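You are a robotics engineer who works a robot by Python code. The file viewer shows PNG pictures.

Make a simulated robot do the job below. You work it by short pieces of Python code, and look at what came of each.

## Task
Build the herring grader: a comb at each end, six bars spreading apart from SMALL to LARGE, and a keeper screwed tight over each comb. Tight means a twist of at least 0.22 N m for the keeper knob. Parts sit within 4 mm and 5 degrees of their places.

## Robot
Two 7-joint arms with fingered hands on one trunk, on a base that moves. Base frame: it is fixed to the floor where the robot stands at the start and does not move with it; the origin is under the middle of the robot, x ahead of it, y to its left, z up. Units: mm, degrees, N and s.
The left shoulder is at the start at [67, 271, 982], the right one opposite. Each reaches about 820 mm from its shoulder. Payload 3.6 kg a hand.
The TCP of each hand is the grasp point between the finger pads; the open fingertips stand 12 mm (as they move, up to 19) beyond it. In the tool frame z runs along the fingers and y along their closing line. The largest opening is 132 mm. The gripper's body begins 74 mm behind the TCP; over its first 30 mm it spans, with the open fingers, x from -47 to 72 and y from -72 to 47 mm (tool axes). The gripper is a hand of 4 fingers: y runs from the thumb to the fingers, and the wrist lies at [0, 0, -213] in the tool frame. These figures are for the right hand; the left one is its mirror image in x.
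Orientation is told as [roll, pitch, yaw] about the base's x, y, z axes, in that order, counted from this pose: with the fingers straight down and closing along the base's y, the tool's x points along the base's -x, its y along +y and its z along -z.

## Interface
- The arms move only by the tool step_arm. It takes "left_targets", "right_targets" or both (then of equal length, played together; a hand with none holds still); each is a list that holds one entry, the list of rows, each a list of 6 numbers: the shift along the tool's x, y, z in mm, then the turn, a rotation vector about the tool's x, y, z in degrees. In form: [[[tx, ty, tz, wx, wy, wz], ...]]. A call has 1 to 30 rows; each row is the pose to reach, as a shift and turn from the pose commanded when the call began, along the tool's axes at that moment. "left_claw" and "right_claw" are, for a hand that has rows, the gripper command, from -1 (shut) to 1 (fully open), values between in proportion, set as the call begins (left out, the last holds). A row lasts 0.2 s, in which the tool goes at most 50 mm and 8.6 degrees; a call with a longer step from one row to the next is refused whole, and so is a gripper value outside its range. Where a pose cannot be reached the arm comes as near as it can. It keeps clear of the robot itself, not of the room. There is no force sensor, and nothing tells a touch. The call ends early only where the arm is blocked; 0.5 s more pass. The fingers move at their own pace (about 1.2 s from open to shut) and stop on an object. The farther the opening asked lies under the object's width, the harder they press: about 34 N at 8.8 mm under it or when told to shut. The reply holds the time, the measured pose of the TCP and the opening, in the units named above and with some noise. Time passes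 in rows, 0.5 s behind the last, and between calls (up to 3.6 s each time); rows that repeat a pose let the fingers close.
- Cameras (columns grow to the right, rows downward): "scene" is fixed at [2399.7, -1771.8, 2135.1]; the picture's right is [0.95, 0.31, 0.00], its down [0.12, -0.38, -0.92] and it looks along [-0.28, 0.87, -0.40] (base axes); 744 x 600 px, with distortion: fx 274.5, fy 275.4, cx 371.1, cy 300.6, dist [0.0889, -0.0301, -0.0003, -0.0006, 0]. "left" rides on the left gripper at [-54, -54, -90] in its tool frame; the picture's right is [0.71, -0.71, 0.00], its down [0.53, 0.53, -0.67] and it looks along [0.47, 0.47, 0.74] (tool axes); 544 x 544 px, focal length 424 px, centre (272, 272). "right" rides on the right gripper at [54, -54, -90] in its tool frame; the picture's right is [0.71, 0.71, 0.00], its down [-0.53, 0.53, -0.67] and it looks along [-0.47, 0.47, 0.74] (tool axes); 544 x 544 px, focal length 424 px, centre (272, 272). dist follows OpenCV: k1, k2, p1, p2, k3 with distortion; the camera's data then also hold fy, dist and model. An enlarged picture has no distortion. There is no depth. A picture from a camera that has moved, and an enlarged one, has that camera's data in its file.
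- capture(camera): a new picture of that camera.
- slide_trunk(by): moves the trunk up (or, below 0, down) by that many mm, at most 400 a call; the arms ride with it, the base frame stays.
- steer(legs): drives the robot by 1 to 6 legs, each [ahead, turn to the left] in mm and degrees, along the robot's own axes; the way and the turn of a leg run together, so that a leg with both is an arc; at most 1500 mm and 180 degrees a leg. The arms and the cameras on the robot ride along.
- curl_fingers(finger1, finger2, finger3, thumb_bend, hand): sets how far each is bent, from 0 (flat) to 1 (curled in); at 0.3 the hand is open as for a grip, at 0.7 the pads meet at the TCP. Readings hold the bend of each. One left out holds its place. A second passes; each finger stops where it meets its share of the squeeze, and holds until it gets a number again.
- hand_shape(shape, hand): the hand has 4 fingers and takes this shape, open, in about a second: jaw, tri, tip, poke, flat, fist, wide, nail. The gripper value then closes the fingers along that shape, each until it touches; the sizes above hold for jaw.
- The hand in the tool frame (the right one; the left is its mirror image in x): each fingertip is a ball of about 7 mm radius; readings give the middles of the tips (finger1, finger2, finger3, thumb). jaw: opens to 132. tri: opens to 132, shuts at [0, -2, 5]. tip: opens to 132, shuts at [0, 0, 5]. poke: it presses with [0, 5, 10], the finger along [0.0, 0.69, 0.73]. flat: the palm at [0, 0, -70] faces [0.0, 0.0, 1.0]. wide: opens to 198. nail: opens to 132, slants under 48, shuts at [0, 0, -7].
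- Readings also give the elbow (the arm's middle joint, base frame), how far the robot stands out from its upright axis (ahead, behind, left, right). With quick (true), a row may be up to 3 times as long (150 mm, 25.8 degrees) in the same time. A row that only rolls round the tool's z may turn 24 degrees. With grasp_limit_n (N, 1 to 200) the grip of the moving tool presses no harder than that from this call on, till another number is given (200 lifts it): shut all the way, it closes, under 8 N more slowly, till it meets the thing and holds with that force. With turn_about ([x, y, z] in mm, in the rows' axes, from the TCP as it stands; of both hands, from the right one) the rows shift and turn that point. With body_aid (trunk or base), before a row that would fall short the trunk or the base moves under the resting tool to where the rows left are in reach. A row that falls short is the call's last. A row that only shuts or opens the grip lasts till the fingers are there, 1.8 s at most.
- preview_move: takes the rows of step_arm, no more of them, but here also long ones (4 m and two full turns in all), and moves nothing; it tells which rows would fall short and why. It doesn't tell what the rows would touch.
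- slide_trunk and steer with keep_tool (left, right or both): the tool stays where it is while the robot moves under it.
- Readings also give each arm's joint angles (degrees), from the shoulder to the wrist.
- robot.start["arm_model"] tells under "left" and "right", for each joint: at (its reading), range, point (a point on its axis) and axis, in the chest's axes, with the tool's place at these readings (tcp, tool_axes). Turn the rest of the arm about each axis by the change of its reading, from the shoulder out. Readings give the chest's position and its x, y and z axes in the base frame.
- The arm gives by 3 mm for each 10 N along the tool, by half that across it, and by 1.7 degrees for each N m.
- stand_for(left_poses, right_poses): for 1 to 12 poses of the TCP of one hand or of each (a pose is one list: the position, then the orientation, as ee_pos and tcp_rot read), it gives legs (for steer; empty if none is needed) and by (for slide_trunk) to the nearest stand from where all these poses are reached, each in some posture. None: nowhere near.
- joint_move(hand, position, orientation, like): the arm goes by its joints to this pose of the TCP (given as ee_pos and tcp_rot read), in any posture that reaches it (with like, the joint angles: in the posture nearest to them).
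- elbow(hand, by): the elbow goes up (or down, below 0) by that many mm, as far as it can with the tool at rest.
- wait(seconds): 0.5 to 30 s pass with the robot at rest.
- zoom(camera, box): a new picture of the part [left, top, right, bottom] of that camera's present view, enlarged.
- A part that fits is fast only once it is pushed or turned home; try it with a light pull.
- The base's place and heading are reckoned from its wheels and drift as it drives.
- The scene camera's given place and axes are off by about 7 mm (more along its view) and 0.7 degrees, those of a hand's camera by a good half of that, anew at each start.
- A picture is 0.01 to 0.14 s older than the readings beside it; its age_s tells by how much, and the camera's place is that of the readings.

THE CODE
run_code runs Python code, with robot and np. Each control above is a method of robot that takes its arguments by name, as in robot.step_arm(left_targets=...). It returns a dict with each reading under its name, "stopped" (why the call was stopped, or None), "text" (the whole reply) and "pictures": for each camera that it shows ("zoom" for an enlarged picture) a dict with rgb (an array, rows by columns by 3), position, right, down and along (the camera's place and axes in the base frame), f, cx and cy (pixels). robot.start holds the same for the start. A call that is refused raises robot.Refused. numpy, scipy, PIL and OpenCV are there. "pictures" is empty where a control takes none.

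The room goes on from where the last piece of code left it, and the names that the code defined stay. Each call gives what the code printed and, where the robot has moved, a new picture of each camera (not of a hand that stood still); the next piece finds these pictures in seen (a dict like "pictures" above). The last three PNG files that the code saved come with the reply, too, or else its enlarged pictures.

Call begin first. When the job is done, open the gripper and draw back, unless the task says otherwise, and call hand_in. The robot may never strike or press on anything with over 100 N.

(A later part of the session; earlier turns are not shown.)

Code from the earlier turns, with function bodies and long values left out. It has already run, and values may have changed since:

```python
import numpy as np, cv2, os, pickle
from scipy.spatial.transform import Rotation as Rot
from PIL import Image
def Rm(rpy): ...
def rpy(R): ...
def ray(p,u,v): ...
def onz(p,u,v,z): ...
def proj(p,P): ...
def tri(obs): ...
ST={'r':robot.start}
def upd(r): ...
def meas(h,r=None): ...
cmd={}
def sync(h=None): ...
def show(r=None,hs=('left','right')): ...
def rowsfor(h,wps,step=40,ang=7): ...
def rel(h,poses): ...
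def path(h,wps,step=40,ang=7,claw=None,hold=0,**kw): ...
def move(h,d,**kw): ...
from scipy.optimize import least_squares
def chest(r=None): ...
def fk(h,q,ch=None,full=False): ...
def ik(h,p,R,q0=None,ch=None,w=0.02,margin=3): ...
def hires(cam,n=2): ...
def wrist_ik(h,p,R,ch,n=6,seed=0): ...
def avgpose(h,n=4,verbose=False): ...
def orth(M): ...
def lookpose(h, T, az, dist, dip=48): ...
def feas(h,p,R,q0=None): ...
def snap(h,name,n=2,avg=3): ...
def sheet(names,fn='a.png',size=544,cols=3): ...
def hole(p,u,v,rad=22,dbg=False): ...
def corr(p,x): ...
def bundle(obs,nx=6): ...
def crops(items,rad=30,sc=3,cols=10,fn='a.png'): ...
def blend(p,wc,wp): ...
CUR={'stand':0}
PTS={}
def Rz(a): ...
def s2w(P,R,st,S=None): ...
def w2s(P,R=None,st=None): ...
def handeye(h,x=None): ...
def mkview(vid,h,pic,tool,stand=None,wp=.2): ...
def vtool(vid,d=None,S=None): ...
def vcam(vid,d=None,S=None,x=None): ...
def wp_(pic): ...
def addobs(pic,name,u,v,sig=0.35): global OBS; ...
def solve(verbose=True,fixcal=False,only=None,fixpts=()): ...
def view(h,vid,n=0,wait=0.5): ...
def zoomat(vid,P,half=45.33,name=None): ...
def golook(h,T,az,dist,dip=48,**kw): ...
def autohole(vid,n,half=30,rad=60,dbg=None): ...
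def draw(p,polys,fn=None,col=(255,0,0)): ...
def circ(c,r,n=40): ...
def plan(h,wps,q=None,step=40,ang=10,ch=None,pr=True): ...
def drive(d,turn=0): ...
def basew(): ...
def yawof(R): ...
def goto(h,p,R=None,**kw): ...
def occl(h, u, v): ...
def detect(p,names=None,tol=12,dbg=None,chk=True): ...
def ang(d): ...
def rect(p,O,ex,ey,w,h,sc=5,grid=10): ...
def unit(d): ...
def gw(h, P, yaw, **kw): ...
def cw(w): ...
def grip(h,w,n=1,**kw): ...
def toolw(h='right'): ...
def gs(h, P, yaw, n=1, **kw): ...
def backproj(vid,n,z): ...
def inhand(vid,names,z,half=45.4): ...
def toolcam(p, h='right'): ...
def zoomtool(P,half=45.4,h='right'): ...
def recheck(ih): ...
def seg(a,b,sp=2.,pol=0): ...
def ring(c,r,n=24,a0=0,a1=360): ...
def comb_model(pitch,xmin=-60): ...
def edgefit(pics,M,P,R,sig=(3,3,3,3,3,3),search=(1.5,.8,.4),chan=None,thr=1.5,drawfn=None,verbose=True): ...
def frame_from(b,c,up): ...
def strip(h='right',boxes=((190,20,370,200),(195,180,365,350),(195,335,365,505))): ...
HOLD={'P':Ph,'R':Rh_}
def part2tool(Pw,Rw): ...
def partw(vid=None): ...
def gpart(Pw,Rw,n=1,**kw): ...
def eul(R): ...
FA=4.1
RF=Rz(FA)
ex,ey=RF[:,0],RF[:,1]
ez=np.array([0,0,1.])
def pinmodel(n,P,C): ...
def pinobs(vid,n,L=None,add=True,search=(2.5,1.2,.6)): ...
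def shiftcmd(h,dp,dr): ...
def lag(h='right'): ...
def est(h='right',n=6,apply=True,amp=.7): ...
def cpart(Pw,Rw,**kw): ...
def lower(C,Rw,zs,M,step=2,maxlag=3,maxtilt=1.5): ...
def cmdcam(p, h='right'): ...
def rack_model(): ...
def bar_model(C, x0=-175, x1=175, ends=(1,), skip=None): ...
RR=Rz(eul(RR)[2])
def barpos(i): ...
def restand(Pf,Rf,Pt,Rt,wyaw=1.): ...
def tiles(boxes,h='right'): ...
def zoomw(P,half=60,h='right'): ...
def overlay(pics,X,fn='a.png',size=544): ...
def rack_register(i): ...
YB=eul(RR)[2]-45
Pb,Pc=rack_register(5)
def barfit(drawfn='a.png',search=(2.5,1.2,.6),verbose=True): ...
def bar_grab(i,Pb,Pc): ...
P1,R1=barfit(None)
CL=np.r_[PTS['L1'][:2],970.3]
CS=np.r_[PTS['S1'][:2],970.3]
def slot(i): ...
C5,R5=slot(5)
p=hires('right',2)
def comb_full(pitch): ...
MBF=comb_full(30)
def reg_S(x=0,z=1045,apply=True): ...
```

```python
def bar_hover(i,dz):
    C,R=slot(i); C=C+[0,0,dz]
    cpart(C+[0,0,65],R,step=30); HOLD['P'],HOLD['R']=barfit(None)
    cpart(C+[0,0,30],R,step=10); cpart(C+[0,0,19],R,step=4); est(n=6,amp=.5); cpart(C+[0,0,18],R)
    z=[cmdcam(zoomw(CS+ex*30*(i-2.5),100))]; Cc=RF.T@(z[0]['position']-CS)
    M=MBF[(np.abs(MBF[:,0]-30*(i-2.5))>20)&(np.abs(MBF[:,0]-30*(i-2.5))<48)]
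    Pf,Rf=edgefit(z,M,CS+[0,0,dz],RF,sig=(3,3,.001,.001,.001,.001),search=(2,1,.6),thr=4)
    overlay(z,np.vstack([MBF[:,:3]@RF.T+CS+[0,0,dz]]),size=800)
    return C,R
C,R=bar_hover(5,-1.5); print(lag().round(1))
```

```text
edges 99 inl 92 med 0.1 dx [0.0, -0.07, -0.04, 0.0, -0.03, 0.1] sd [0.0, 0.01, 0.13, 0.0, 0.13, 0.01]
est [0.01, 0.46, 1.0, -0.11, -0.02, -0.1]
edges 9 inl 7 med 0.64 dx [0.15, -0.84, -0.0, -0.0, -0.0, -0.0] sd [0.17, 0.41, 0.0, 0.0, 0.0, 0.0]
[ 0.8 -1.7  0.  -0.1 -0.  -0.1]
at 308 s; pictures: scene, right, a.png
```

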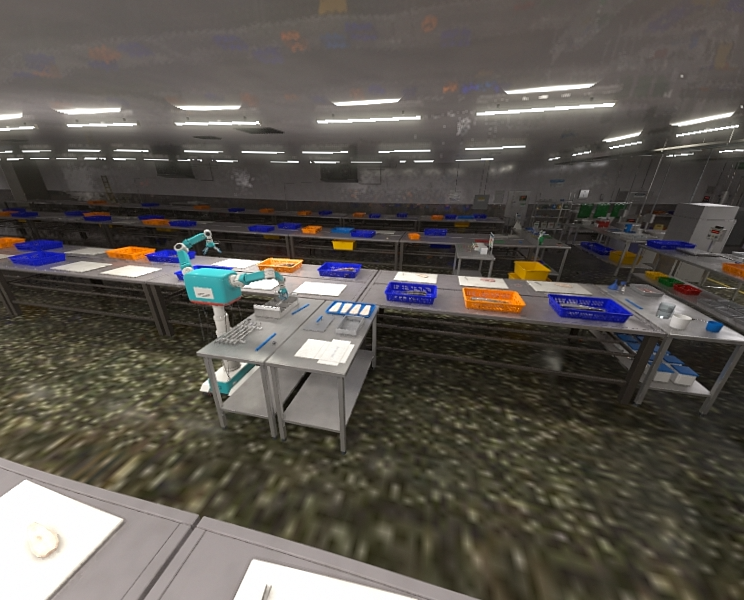

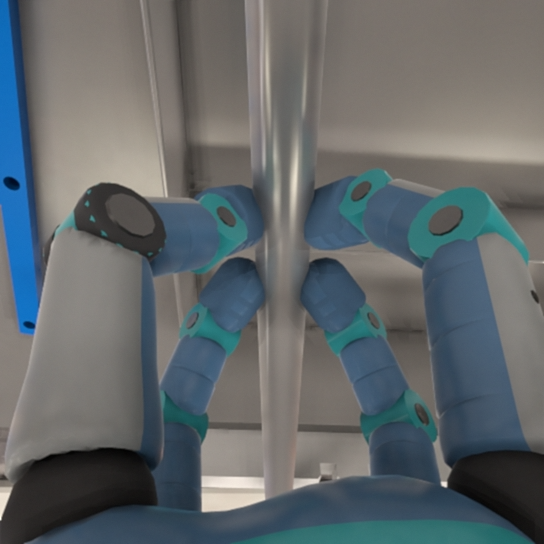

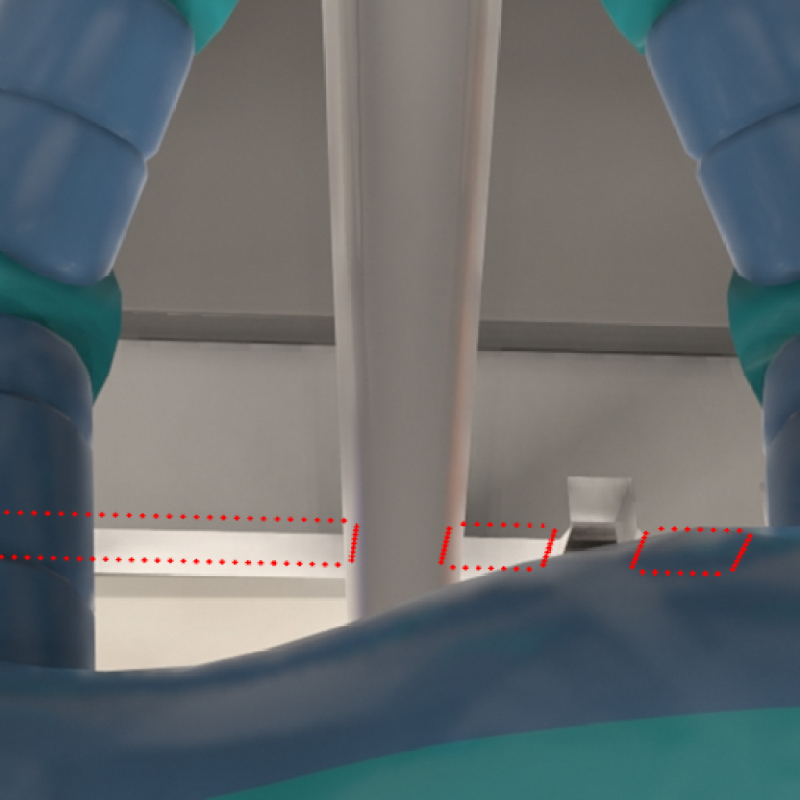

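```python
show()
T=CS+ex*20-ey*9
for dist,dip in [(540,30),(560,25),(520,35),(600,25)]:
    p,R=w2s(*lookpose('left',T,FA,dist,dip)); print(p,rpy(R))
    p0,Ra=cmd['left']
    wps=[(p0+(p-p0)*.5,Rm([0,0,160])),(p,R)]
    q=plan('left',wps); print(np.array(fk('left',q,full=True)[2])[[3,5]].round().tolist())
    print(robot.preview_move(left_targets=[rel('left',wps)])['text'])
```

```text
left [-144.   597.8 1392.6] [ 0.   0.1 93.5] w 195.3 q [126  72 -85  84 -55 114 -46] el [-292  386 1472]
right [704.4 553.  986.4] [ 0.   0.  52.3] w 29.4 q [ 32 108 -58 113  98 -59 -33] el [ 760  308 1343]
 t 307.6 base [186.7, 214.6, 93.5] chest [183.3, 216.6, 1254.4] trunk [-531.0, 145.0] stopped None
[ 257.1  708.9 1178.4] [  13.    12.6 -130.1]
  end q [124, 13, -112, 56, -27, 63, 94] worst err 0.0 min margin 6 elbow z 1424
[[-13.0, 505.0, 1424.0], [191.0, 705.0, 1381.0]]
every row is in reach
left fingertips at the last pose, as now bent (base frame): [[186.0, 630.0, 1172.0], [326.0, 638.0, 1218.0], [317.0, 785.0, 1218.0], [177.0, 778.0, 1172.0]]
[ 222.3  706.7 1154. ] [  16.7   16.1 -129.1]
  end q [121, 22, -112, 70, -29, 52, 92] worst err 0.0 min margin 6 elbow z 1428
[[-66.0, 513.0, 1428.0], [139.0, 702.0, 1350.0]]
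every row is in reach
left fingertips at the last pose, as now bent (base frame): [[152.0, 628.0, 1141.0], [288.0, 636.0, 1199.0], [279.0, 783.0, 1199.0], [143.0, 775.0, 1141.0]]
[ 292.9  711.  1198.1] [   9.3    9.2 -130.8]
  end q [123, -1, -111, 32, -28, 79, 93] worst err 0.0 min margin 6 elbow z 1390
[[52.0, 493.0, 1390.0], [245.0, 708.0, 1405.0]]
left hand would fall short: row 2 (row 2: the arm would meet the robot's body; short by 53.0 mm and 16.0 degrees; the last pose is in reach with the trunk moved by 100.0 mm; with body_aid the robot looks for a place from which the rows are in reach)
left fingertips at the last pose, as now bent (base frame): [[222.0, 632.0, 1198.0], [365.0, 641.0, 1232.0], [356.0, 788.0, 1232.0], [212.0, 780.0, 1199.0]]
[ 186.1  704.5 1170.9] [  16.7   16.1 -129.1]
  end q [122, 29, -113, 76, -28, 53, 90] worst err 0.0 min margin 6 elbow z 1444
[[-97.0, 505.0, 1444.0], [103.0, 700.0, 1367.0]]
every row is in reach
left fingertips at the last pose, as now bent (base frame): [[116.0, 626.0, 1158.0], [251.0, 634.0, 1216.0], [242.0, 781.0, 1216.0], [107.0, 773.0, 1158.0]]
at 308 s; pictures: scene
```

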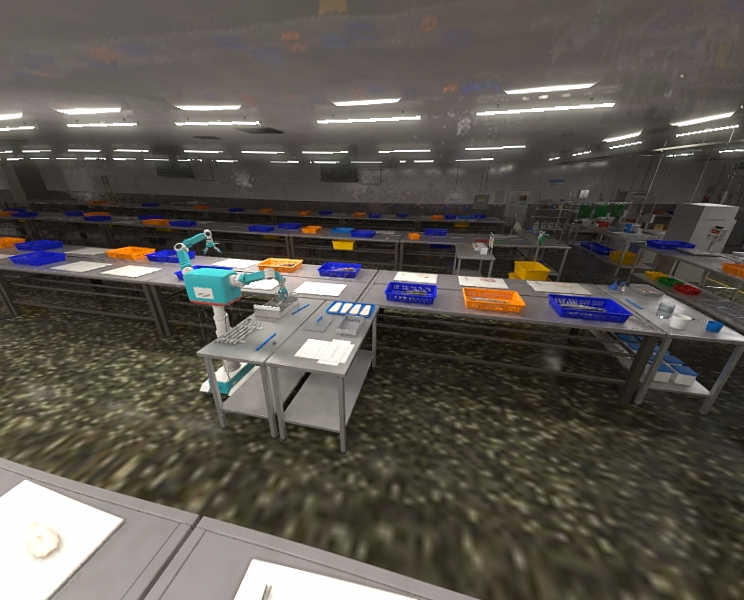

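```python
cpart(C+[0,0,50],R,step=10)
p,RL=w2s(*lookpose('left',T,FA,560,25)); p0,Ra=cmd['left']
path('left',[(p0+(p-p0)*.5,Rm([0,0,160])),(p,RL)]); show()
cpart(C+[0,0,20],R,step=6); est(n=4,amp=.5); cpart(C+[0,0,19],R)
z=cmdcam(zoomw(CS+ex*75-ey*8+[0,0,3],45.4,h='left'),'left')
overlay([z],MBF[:,:3]@RF.T+CS,size=1088)
```

```text
!! stopped None err 9.0 61.5
time: 311.8
left_ee_pos: [-144.3, 596.0, 1390.9]
left_tcp_rot: [0.0, 0.0, 93.5]
left_gripper_width: 195.3
left_shape: wide
left_bend: [0.0, 0.0, 0.0, 0.02]
left_fingertips: [[-104.0, 0.2, -18.3], [1.0, 104.5, -17.7], [103.6, 0.1, -18.0], [-0.1, -105.0, -18.3]]
left_joint angles: [126.5, 72.0, -85.2, 84.3, -54.6, 114.0, -45.5]
left_elbow: [-289.9, 385.6, 1472.2]
right_ee_pos: [703.9, 552.1, 1001.2]
right_tcp_rot: [97.2, 18.1, 78.5]
right_gripper_width: 26.6
right_shape: jaw
right_bend: [0.63, 0.65, 0.67, 0.65]
right_fingertips: [[18.8, 0.0, 3.7], [0.2, 17.4, 3.6], [-15.0, -0.2, 1.7], [-0.1, -7.8, 0.1]]
right_joint angles: [3.2, 62.6, -12.2, 42.0, 163.1, -113.6, -97.0]
right_elbow: [734.0, 315
left [ 223.2  706.6 1154. ] [  16.6   15.9 -128.9] w 195.3 q [ 118   24 -107   71  -36   54   97] el [ -76  520 1418]
right [ 704.   552.5 1000.9] [97.6 17.6 78.4] w 25.7 q [   3   62  -12   42  163 -114  -98] el [ 735  313 1109]
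 t 316.5 base [186.7, 214.6, 93.5] chest [183.4, 218.7, 1253.4] trunk [-531.0, 145.0] stopped None
!! stopped None err 21.4 61.1
time: 317.2
left_ee_pos: [222.9, 706.3, 1154.3]
left_tcp_rot: [16.6, 16.0, -129.0]
left_gripper_width: 195.3
left_shape: wide
left_bend: [0.0, 0.0, 0.0, 0.02]
left_fingertips: [[-104.0, 0.2, -18.3], [1.0, 104.5, -17.7], [103.6, 0.1, -18.0], [-0.1, -105.0, -18.3]]
left_joint angles: [118.5, 23.7, -106.8, 71.2, -35.9, 53.9, 96.7]
left_elbow: [-76.6, 521.1, 1420.3]
right_ee_pos: [703.9, 552.5, 1000.9]
right_tcp_rot: [97.5, 17.3, 78.4]
right_gripper_width: 25.5
right_shape: jaw
right_bend: [0.67, 0.67, 0.68, 0.65]
right_fingertips: [[15.0, 0.0, 1.2], [0.0, 16.1, 0.5], [-15.5, -0.6, 0.7], [0.1, -9.3, 0.7]]
right_joint angles: [3.2, 62.4, -12.0, 42.0, 163.4, -113.7, -97.5]
right_elbow: [735.2, 313
est [0.47, 0.4, -0.29, -0.11, 0.09, -0.03]
!! stopped None err 22.4 61.1
time: 320.7
left_ee_pos: [222.8, 706.2, 1154.3]
left_tcp_rot: [16.6, 16.0, -129.0]
left_gripper_width: 195.3
left_shape: wide
left_bend: [0.0, 0.0, 0.0, 0.02]
left_fingertips: [[-104.0, 0.2, -18.3], [1.0, 104.5, -17.7], [103.6, 0.1, -18.0], [-0.1, -105.0, -18.3]]
left_joint angles: [118.5, 23.7, -106.8, 71.2, -35.9, 54.0, 96.7]
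left_elbow: [-76.6, 521.1, 1420.3]
right_ee_pos: [703.9, 552.4, 1000.9]
right_tcp_rot: [97.6, 17.5, 78.4]
right_gripper_width: 26.2
right_shape: jaw
right_bend: [0.67, 0.67, 0.68, 0.65]
right_fingertips: [[15.0, 0.0, 1.2], [0.0, 16.1, 0.5], [-15.5, -0.6, 0.7], [0.1, -9.3, 0.7]]
right_joint angles: [3.2, 62.4, -12.0, 42.0, 163.4, -113.7, -97.5]
right_elbow: [735.2, 313
at 321 s; pictures: scene, right, left, a.png
```

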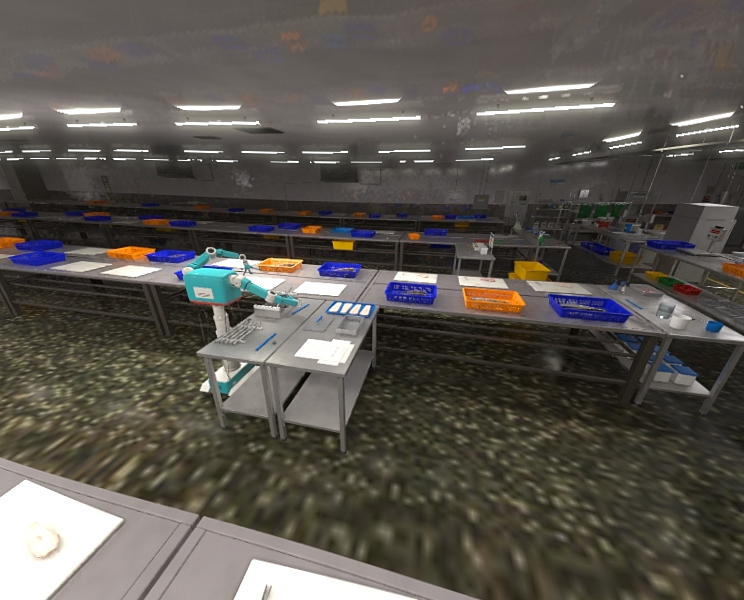

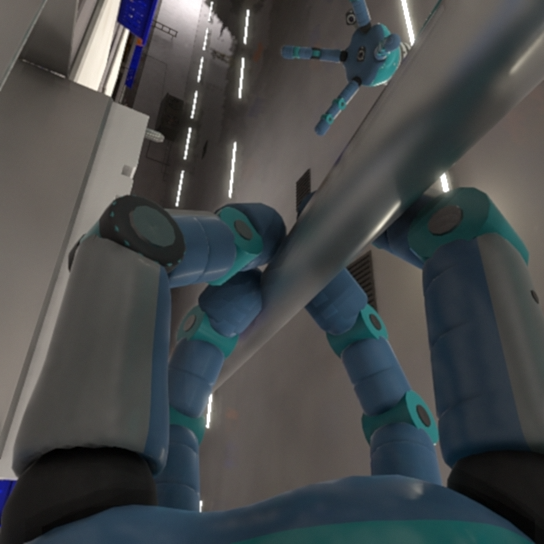

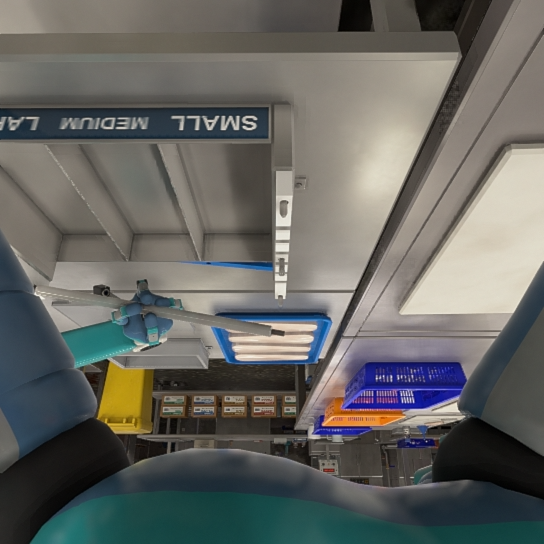

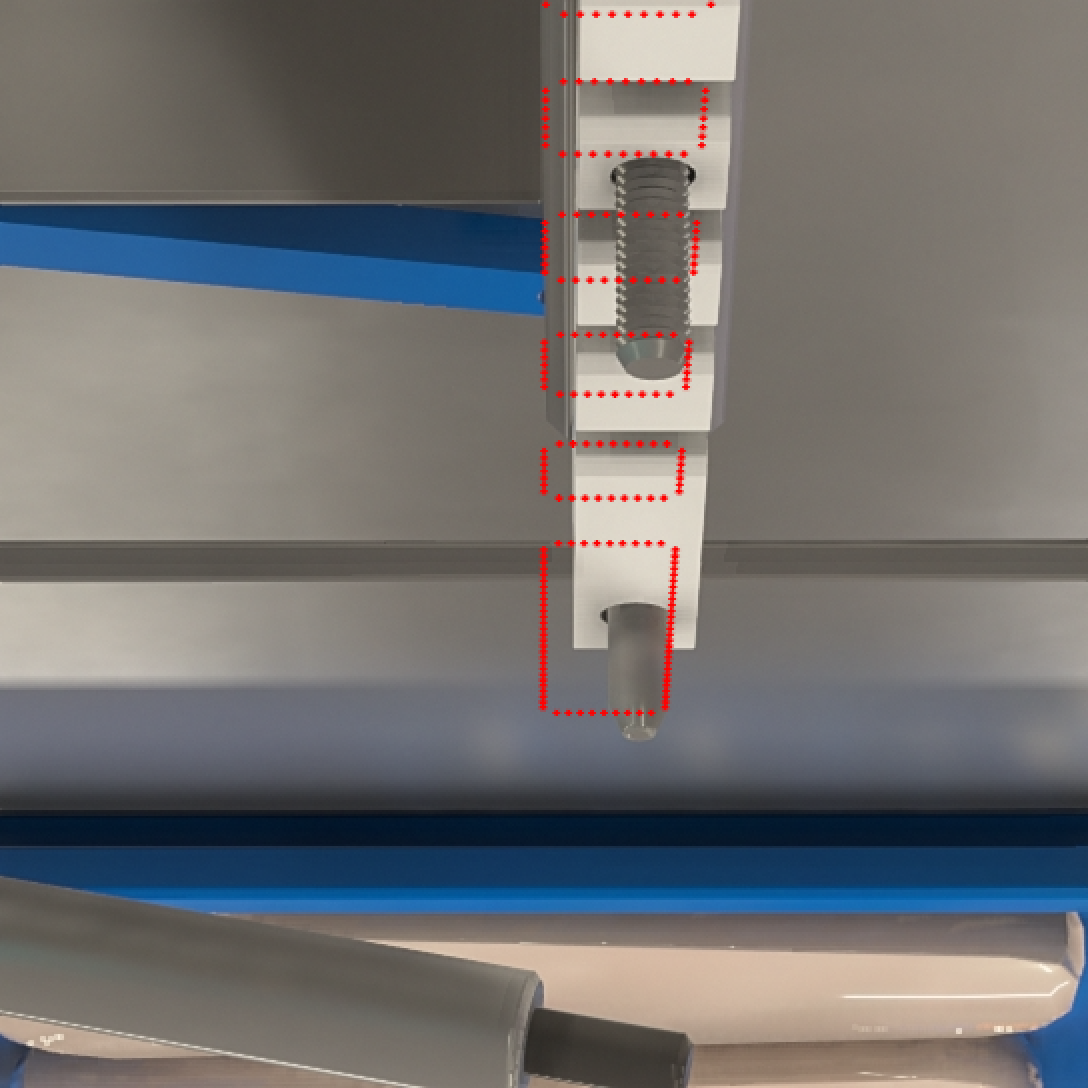

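```python
show(); P,Rt_=meas('right'); print(Rt_.round(2)); print(np.array(fk('right',ST['r']['right_joint angles'],full=True)[2]).round())
a=robot.zoom(camera='left',box=[20,240,200,420])['pictures']['zoom']
b=robot.zoom(camera='left',box=[20,250,111,341])['pictures']['zoom']
s=robot.zoom(camera='scene',box=[235,270,335,340])['pictures']['zoom']
Image.fromarray(np.hstack([a['rgb'],b['rgb']])).save('a.png'); Image.fromarray(s['rgb']).save('b.png')
Image.fromarray(hires('right',2)['rgb']).save('c.png')
```

```text
left [ 222.8  706.2 1154.3] [  16.6   16.  -129. ] w 195.3 q [ 118   24 -107   71  -36   54   97] el [ -77  521 1420]
right [ 703.9  552.4 1000.9] [97.6 17.5 78.4] w 26.2 q [   3   62  -12   42  163 -114  -98] el [ 735  313 1109]
 t 320.7 base [186.7, 214.6, 93.5] chest [183.3, 218.7, 1253.4] trunk [-531.0, 145.0] stopped None
[[-0.2  0.2 -1. ]
 [-0.9  0.3  0.2]
 [ 0.3  0.9  0.1]]
[[ 396.  251. 1255.]
 [ 464.  257. 1255.]
 [ 547.  265. 1212.]
 [ 734.  314. 1107.]
 [ 805.  361. 1061.]
 [ 910.  503.  975.]
 [ 857.  516.  982.]]
at 321 s; pictures: a.png, b.png, c.png
```

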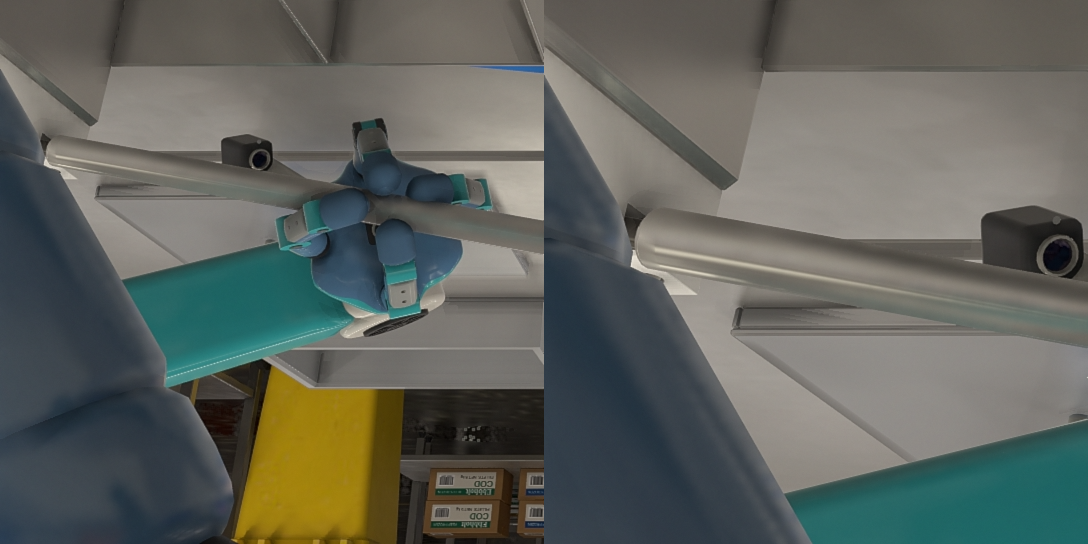

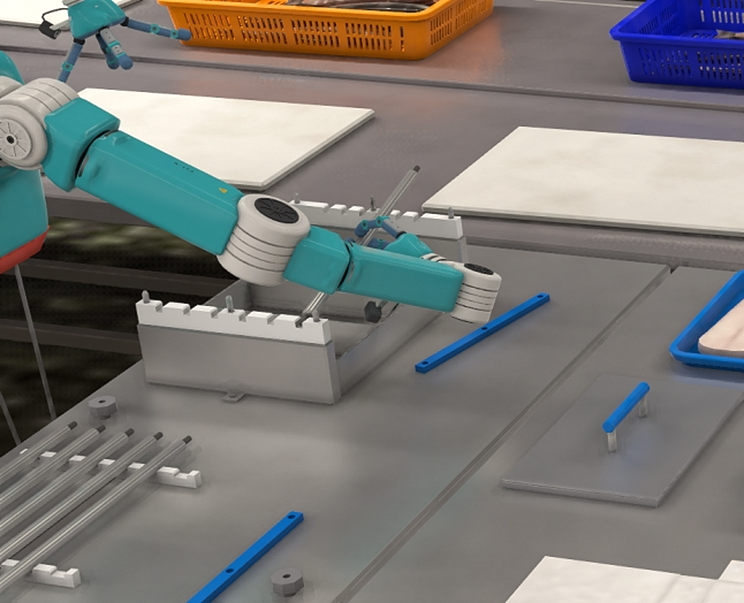

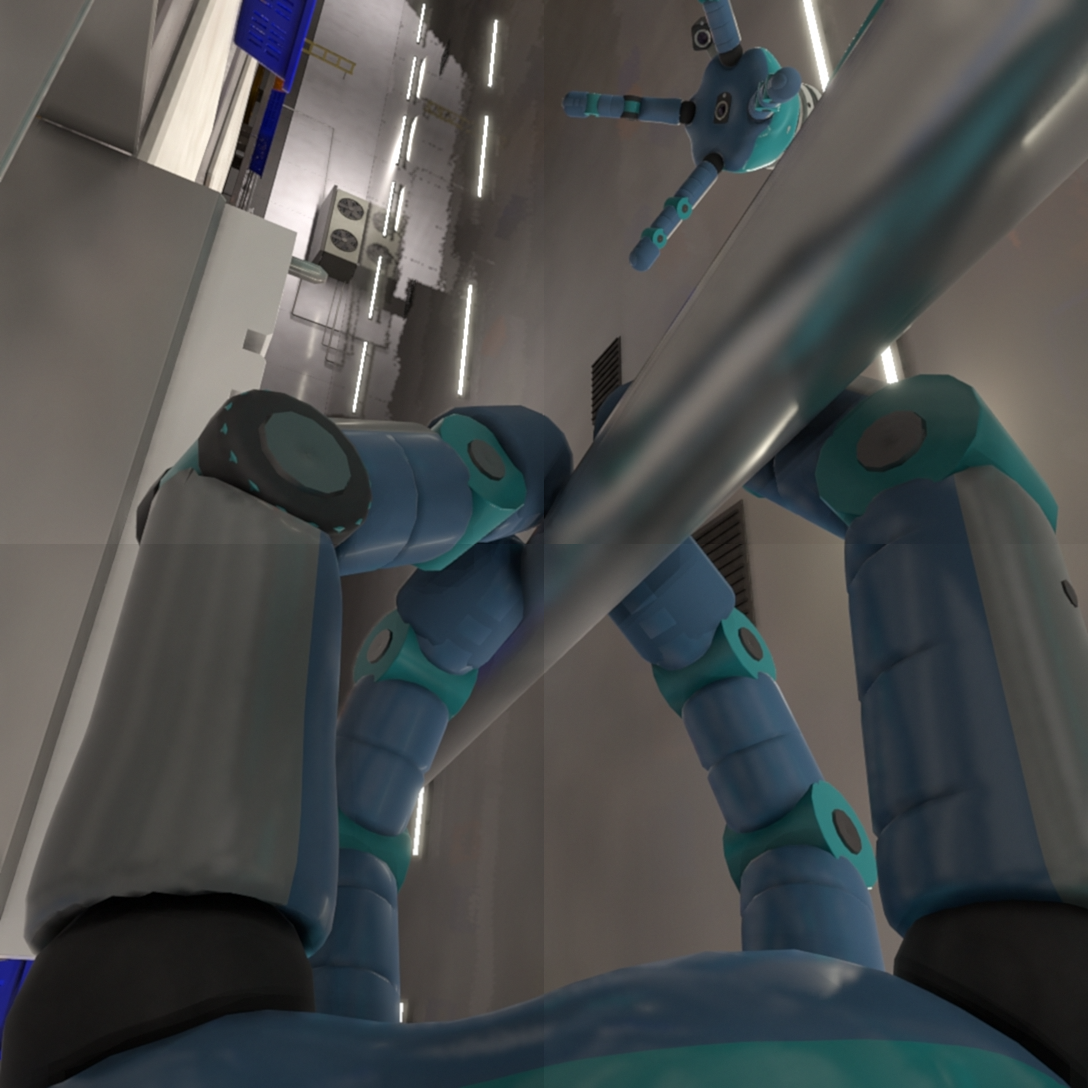

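```python
class Short(Exception): pass
_path=path
def path(h,wps,**kw):
    if not _path(h,wps,**kw): raise Short()
    return True
def guard(R,maxtilt=30):
    assert np.degrees(np.arccos(-R[2,2]))<maxtilt,'tool would tilt'
def cpart(Pw,Rw,**kw):
    P_,R_=part2tool(np.array(Pw,float),Rw); guard(R_); return gw('right',P_,R_,**kw)
sync()
pr=toolcam(hires('right',2))
def axis_from_edges(p,e1,e2,r=8):
    N=[]
    mid=ray(p,*(np.mean(e1+e2,0)))[1]
    for e in (e1,e2):
        n=unit(np.cross(ray(p,*e[0])[1],ray(p,*e[1])[1])); N.append(n*np.sign(n@mid))
    d=unit(np.cross(*N)); X=np.linalg.solve(np.array(N+[d]),[r+N[0]@p['position'],r+N[1]@p['position'],0]); return X,d
X,d=axis_from_edges(pr,[(880,0),(600,437)],[(1088,168),(445,768)])
if d[0]>0: d=-d
Rb=frame_from(X,X+d,[0,0,-1]); Cb=Rb.T@(pr['position']-X)
Mb=np.vstack([bar_model(Cb,-70,-25,ends=()),bar_model(Cb,20,80,ends=())])
X,Rb=edgefit([pr],Mb,X,Rb,sig=(.001,2,2,.001,3,3),search=(2,1,.6),thr=1,drawfn='a.png')
Pw_,Rw_=toolw(); Xw=Pw_+Rw_@X; dw=Rw_@Rb[:,0]; print('tool',X,Rb[:,0].round(3).tolist(),'world',Xw,dw.round(3).tolist())
for nm,Cc,pit in (('L',CL,42),('S',CS,30)):
    s_=((Cc-Xw)@ey)/(dw@ey); Q=Xw+dw*s_; print(nm,round(s_,1),RF.T@(Q-Cc),'slot at',pit*2.5)
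ql=cmdcam(seen['left'],'left'); print(proj(ql,[Xw+dw*190,Xw-dw*170]))
```

```text
edges 63 inl 49 med 0.45 dx [-0.0, 1.98, -2.98, 0.0, 1.19, 1.12] sd [0.0, 0.13, 0.18, 0.0, 0.19, 0.13]
tool [ 3.1  5.7 -0.2] [-0.776, 0.455, 0.437] world [ 704.5  556.3 1007.2] [-0.196, 0.948, 0.252]
L -194.1 [116.   0. -12.] slot at 105.0
S 202.1 [64.   0.  87.9] slot at 75.0
[[269.4 344.7]
 [ 42.  294.4]]
at 321 s; pictures: a.png
```

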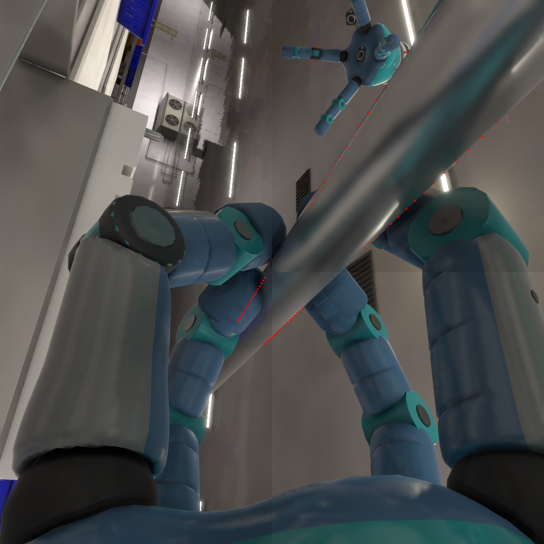

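```python
def leftfit(extra=(),half=60,search=(8,4,2,1),dz=0):
    z=cmdcam(zoomw(CS+ex*0+[0,0,0],half,h='left'),'left')
    M=MBF[(MBF[:,3]>.5)|np.isin(np.round(MBF[:,0]),[-82,-52,-22,38,68,140])]
    M=M[~((M[:,0]>-2)&(M[:,0]<55)&(M[:,3]<.5))]
    Pf,Rf=edgefit([z],M,CS+LOFF['d'],RF,sig=(.001,8,8,.001,.001,.001),search=search,thr=4)
    overlay([z],M[:,:3]@Rf.T+Pf,fn='b.png'); return Pf-CS
LOFF={'d':ey*3.5+np.array([0,0,-8.])}
LOFF['d']=leftfit(search=(3,1.5,.8)); print(LOFF['d'])
zl=cmdcam(robot.zoom(camera='left',box=[20,200,310,400])['pictures']['zoom'],'left'); zl['position']=zl['position']-LOFF['d']
zl2=cmdcam(robot.zoom(camera='left',box=[220,285,311,376])['pictures']['zoom'],'left'); zl2['position']=zl2['position']-LOFF['d']
Image.fromarray(zl['rgb']).save('a.png'); Image.fromarray(zl2['rgb']).save('c.png'); print(zl['rgb'].shape)
```

```text
edges 189 inl 113 med 1.3 dx [0.0, 0.97, -0.95, -0.0, 0.0, 0.0] sd [0.0, 0.06, 0.07, 0.0, 0.0, 0.0]
[-0.3  4.5 -9. ]
(544, 544, 3)
at 321 s; pictures: b.png, a.png, c.png
```

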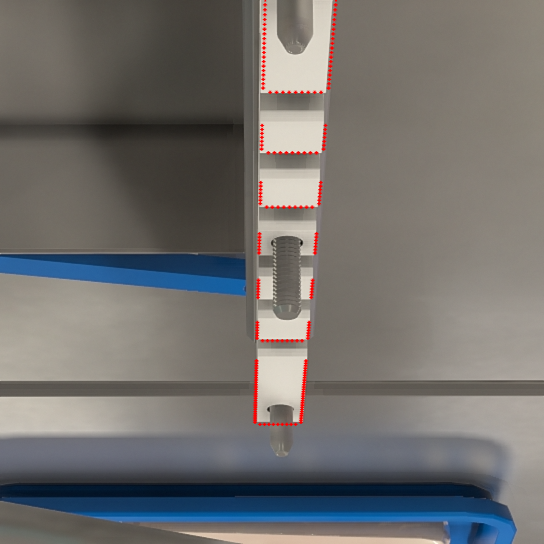

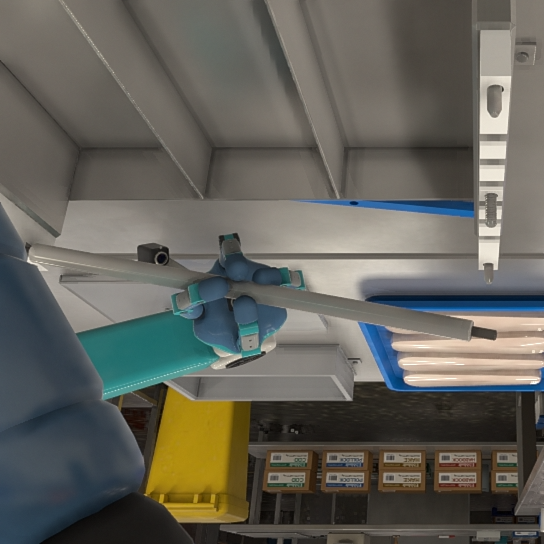

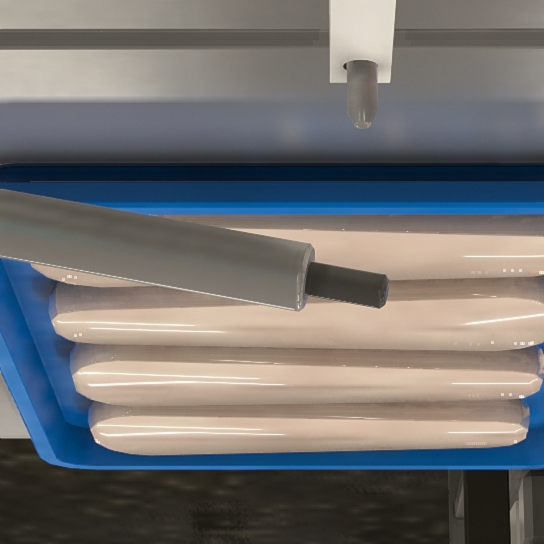

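```python
prw=cmdcam(pr); midr=ray(prw,750,350)[1]; planes=[]
for e in ([(880,0),(622,402)],[(1088,168),(445,768)]):
    n=unit(np.cross(ray(prw,*e[0])[1],ray(prw,*e[1])[1])); planes.append((n*np.sign(n@midr),e))
def dirv(a,b): a,b=np.radians([a,b]); return np.array([np.cos(a)*np.cos(b),np.sin(a)*np.cos(b),np.sin(b)])
def f(x):
    c=x[:3]; d=dirv(*x[3:]); r=[]
    r+=list((proj(zl2,c+198*d)-(386,291))/4)+list((proj(zl2,c+180*d)-(308,277))/4)+list((proj(zl,c-180*d)-(31,253))/3)
    for n,e in planes:
        for s in (-40,20): r.append((n@(c+s*d-prw['position'])-8)/.7)
    s_=((CL+8*ey-c)@ey)/(d@ey); Q=RF.T@(c+d*s_-CL); r+=[(Q[0]-105)/1.5,(Q[2]+4)/2]
    return np.array(r)
so=least_squares(f,np.r_[704,555,1003,98,12]); Cb_,db=so.x[:3],dirv(*so.x[3:]); print(so.x,so.fun.round(1))
for nm,Cc in (('L',CL),('S',CS)):
    s_=((Cc-Cb_)@ey)/(db@ey); print(nm,round(s_,1),RF.T@(Cb_+db*s_-Cc))
Pw_,Rw_=s2w(*cmd['right'],CUR['stand']); print('in tool',Rw_.T@(Cb_-Pw_),(Rw_.T@db).round(2).tolist())
for a in (-60,-80,-90,-100,-110): 
    Q=Rot.from_rotvec(db*np.radians(a)).as_matrix(); print(a,(Q@Rw_)[:,2].round(2).tolist(),rpy(Q@Rw_))
def rollposes(a0,a1,n):
    o=[]
    for a in np.linspace(a0,a1,n+1)[1:]:
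        Q=Rot.from_rotvec(db*np.radians(a)).as_matrix(); o.append(w2s(Cb_+Q@(Pw_-Cb_),Q@Rw_))
    return o
print(robot.preview_move(right_targets=[rel('right',rollposes(0,-95,19))])['text'])
```

```text
[ 708.4  561.1 1004.7   97.2   11.3] [-0.4  0.1  0.2  0.2  0.4  0.  -0.  -0.8  0.3 -0.5  0.1  0.9]
L -194.7 [105.6  -0.   -3.7]
S 193.4 [83.9 -0.  72.4]
in tool [-2.8  5.4 -3.2] [-0.83, 0.42, 0.36]
-60 [-0.57, 0.44, -0.69] [ 45.4 -10.6  62.6]
-80 [-0.28, 0.5, -0.82] [ 28.5 -21.7  63.4]
-90 [-0.12, 0.53, -0.84] [ 19.5 -27.   65.1]
-100 [0.04, 0.55, -0.84] [  9.8 -32.   68. ]
-110 [0.2, 0.56, -0.8] [ -0.8 -36.5  72. ]
every row is in reach
right fingertips at the last pose, as now bent (base frame): [[707.0, 543.0, 990.0], [697.0, 559.0, 1002.0], [718.0, 566.0, 1007.0], [721.0, 553.0, 996.0]]
at 321 s; pictures: scene
```

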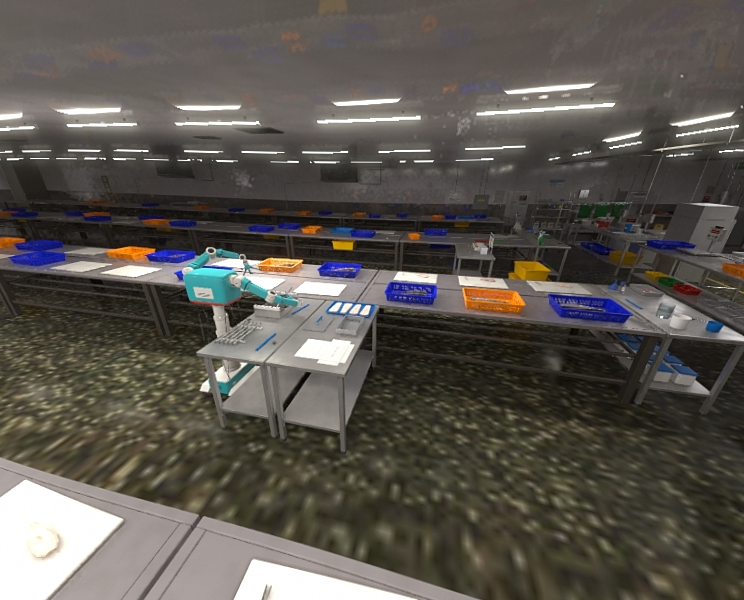

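```python
HOLD['P'],HOLD['R']=Rw_.T@(Cb_-Pw_),Rw_.T@frame_from(Cb_,Cb_+db,ez)
path('right',rollposes(0,-30,10)); show(hs=['right']); print(ST['r']['right_fingertips'],lag().round(1))
def lz(box):
    z=cmdcam(robot.zoom(camera='left',box=list(box))['pictures']['zoom'],'left'); z['position']=z['position']-LOFF['d']; return z
z1=lz([20,200,310,400])
path('right',rollposes(-30,-60,10)); show(hs=['right']); print(ST['r']['right_fingertips'],lag().round(1))
overlay([z1,lz([20,200,310,400]),lz([220,285,311,376])],np.array([Cb_+db*s for s in (-180,-100,100,180,198)]))
```

```text
right [706.7 552.9 998.2] [70.4  4.7 66.3] w 25.6 q [-19  68  11  72 144 -87 -98] el [ 757  235 1150]
 t 323.2 base [186.7, 214.6, 93.5] chest [181.9, 219.0, 1253.1] trunk [-531.0, 145.0] stopped None
[[13.9, 0.1, 1.6], [0.0, 16.1, 0.5], [-15.5, -0.6, 0.7], [0.1, -9.3, 0.7]] [ 0.6 -0.2 -0.7  0.6 -0.1 -0.5]
right [707.9 554.3 997.5] [ 46.4 -11.8  61.3] w 25.3 q [-40  74  26  98 126 -59 -92] el [ 764  179 1204]
 t 325.7 base [186.7, 214.6, 93.5] chest [182.1, 218.8, 1253.1] trunk [-531.0, 145.0] stopped None
[[13.9, 0.1, 1.6], [0.0, 16.1, 0.5], [-15.5, -0.6, 0.7], [0.1, -9.3, 0.7]] [-1.2  0.8 -0.8  1.6  0.3 -0.5]
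at 326 s; pictures: scene, right, a.png
```

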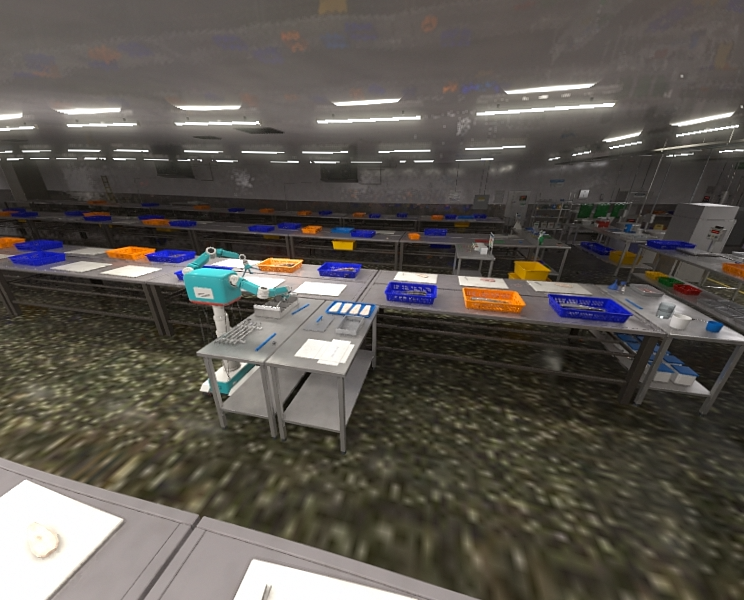

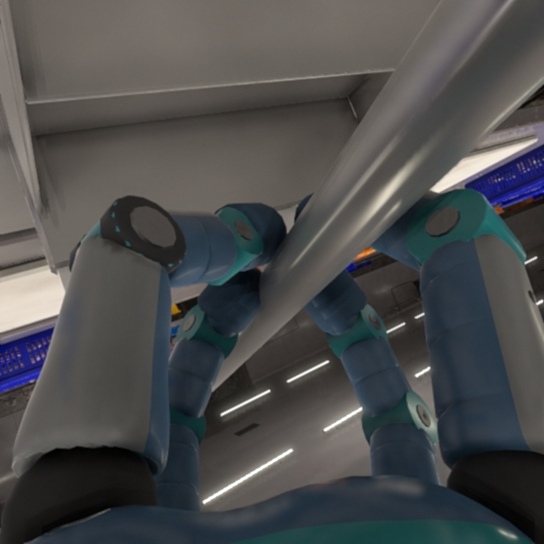

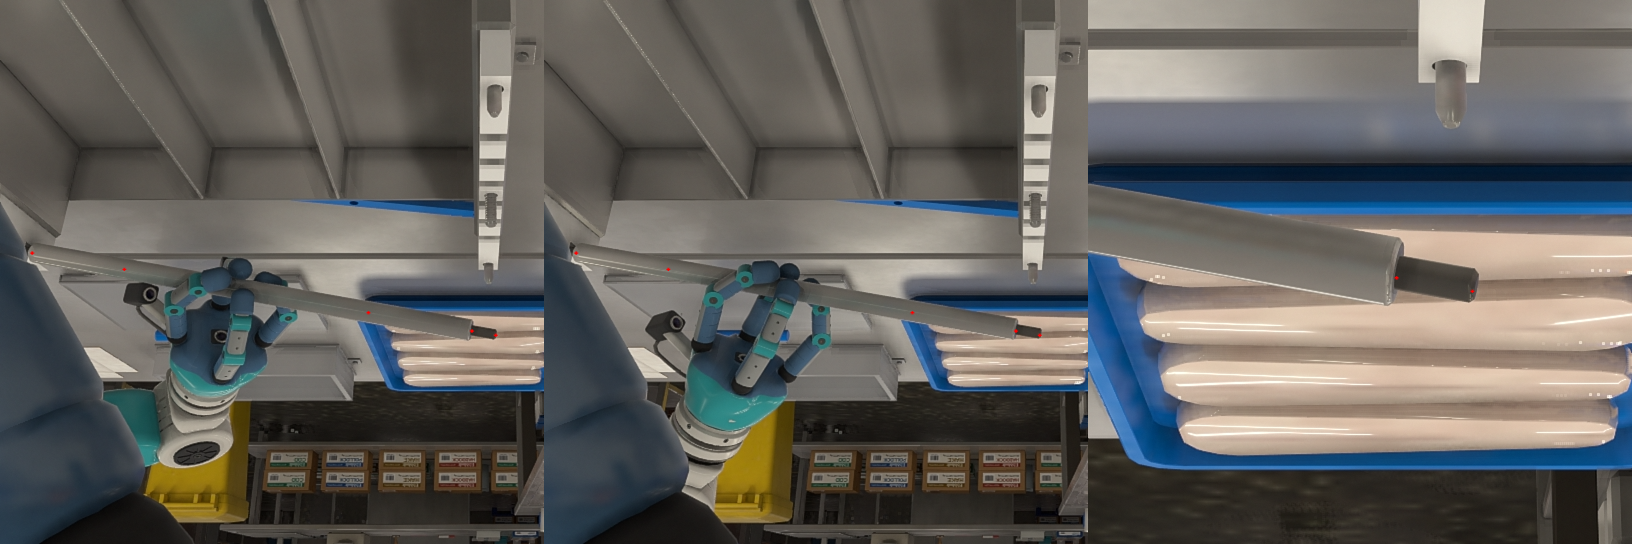

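```python
Rb0=Rot.from_rotvec(db*np.radians(-60)).as_matrix()@frame_from(Cb_,Cb_+db,ez)
def tiltpose(hf,ax=0,lat=0,hn=0):
    a=CL+ex*105+[0,0,-5+hn]; b=CS+ex*(75+lat)+[0,0,-5+hf]; d=unit(b-a); c=a+d*(190.6+ax)
    v=np.cross(Rb0[:,0],d); Q=Rot.from_rotvec(unit(v)*np.arcsin(np.linalg.norm(v))).as_matrix()
    return w2s(*part2tool(c,Q@Rb0)),c,d
for hf,ax in ((55,3),(38,1.5),(22,0)):
    ps,c_,d_=tiltpose(hf,ax,hn=1); path('right',[ps],step=3,ang=.8)
print(lag().round(1)); show(hs=['right'])
overlay([lz([20,200,310,400]),lz([225,235,316,326]),lz([15,250,106,341])],np.array([c_+d_*s for s in (-180,-100,100,180,198)]))
```

```text
[-0.3  0.8  0.3  1.7  0.1 -0.6]
right [704.3 552.3 971. ] [41.5 -5.4 63.1] w 25.2 q [-36  79  17  96 125 -59 -88] el [ 772  202 1218]
 t 329.7 base [186.7, 214.6, 93.5] chest [182.1, 219.1, 1252.9] trunk [-531.0, 145.0] stopped None
at 330 s; pictures: scene, right, a.png
```

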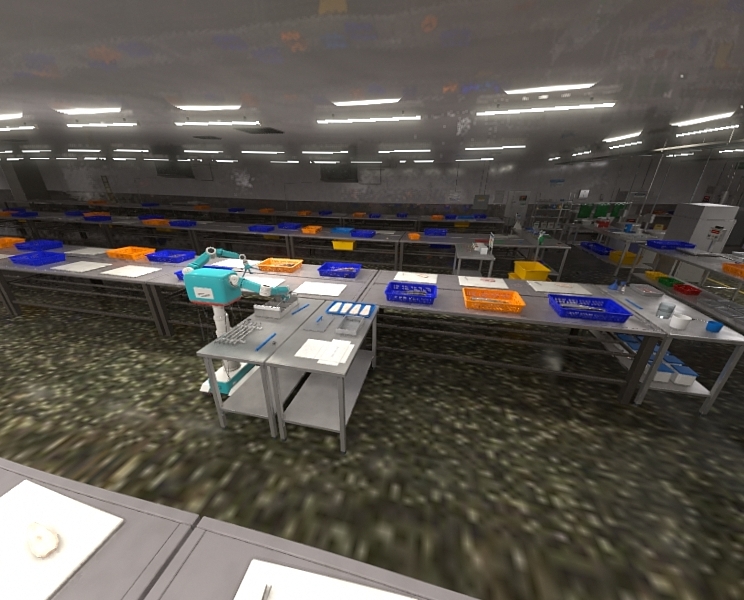

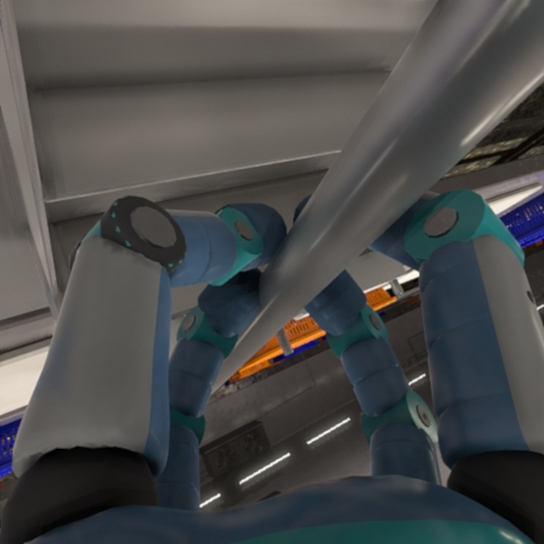

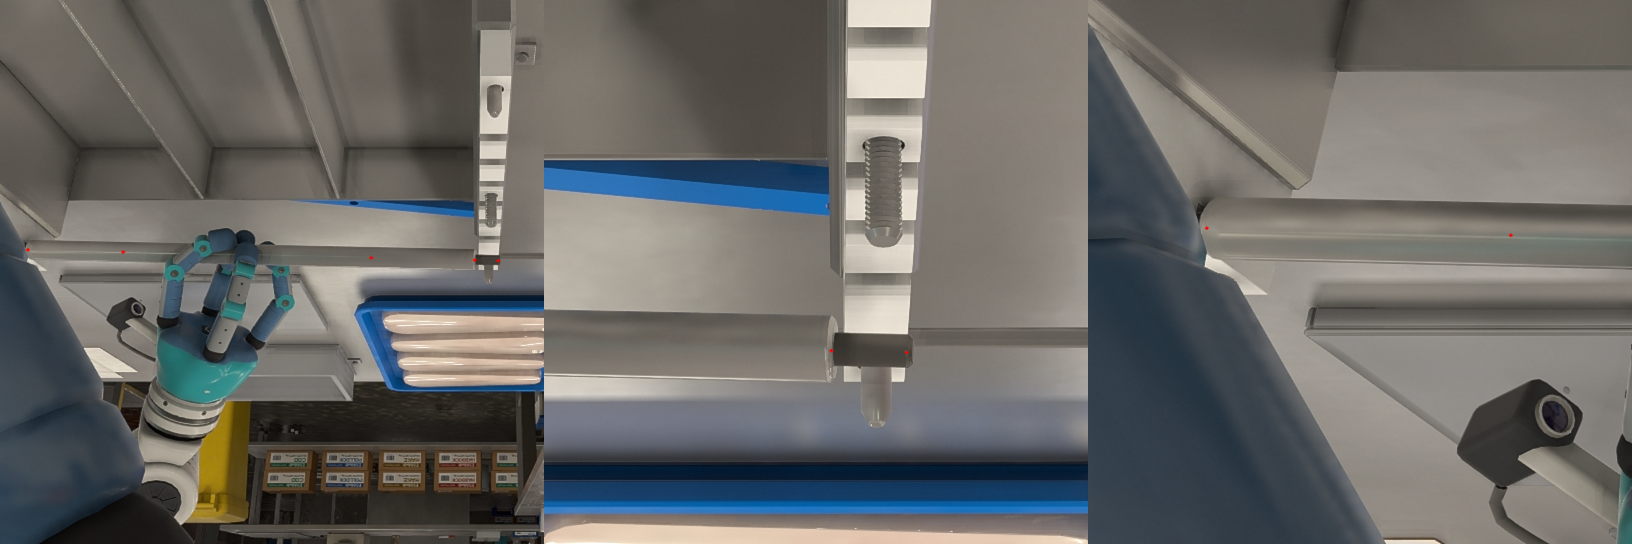

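```python
L=[]
for hf in (10,0):
    ps,c_,d_=tiltpose(hf,0,hn=0); path('right',[ps],step=1.5,ang=.4); print(lag().round(1))
    z=lz([225,225,316,316]); L.append(z)
overlay(L,np.array([c_+d_*s for s in (100,150,180,198)]))
s=robot.zoom(camera='scene',box=[245,290,301,325])['pictures']['zoom']; Image.fromarray(s['rgb']).save('b.png')
```

```text
[-0.7  1.7 -1.1  1.5  0.1 -0.4]
[ 1.2  1.4 -0.3  1.6 -0.  -1.2]
at 333 s; pictures: scene, right, a.png, b.png
```

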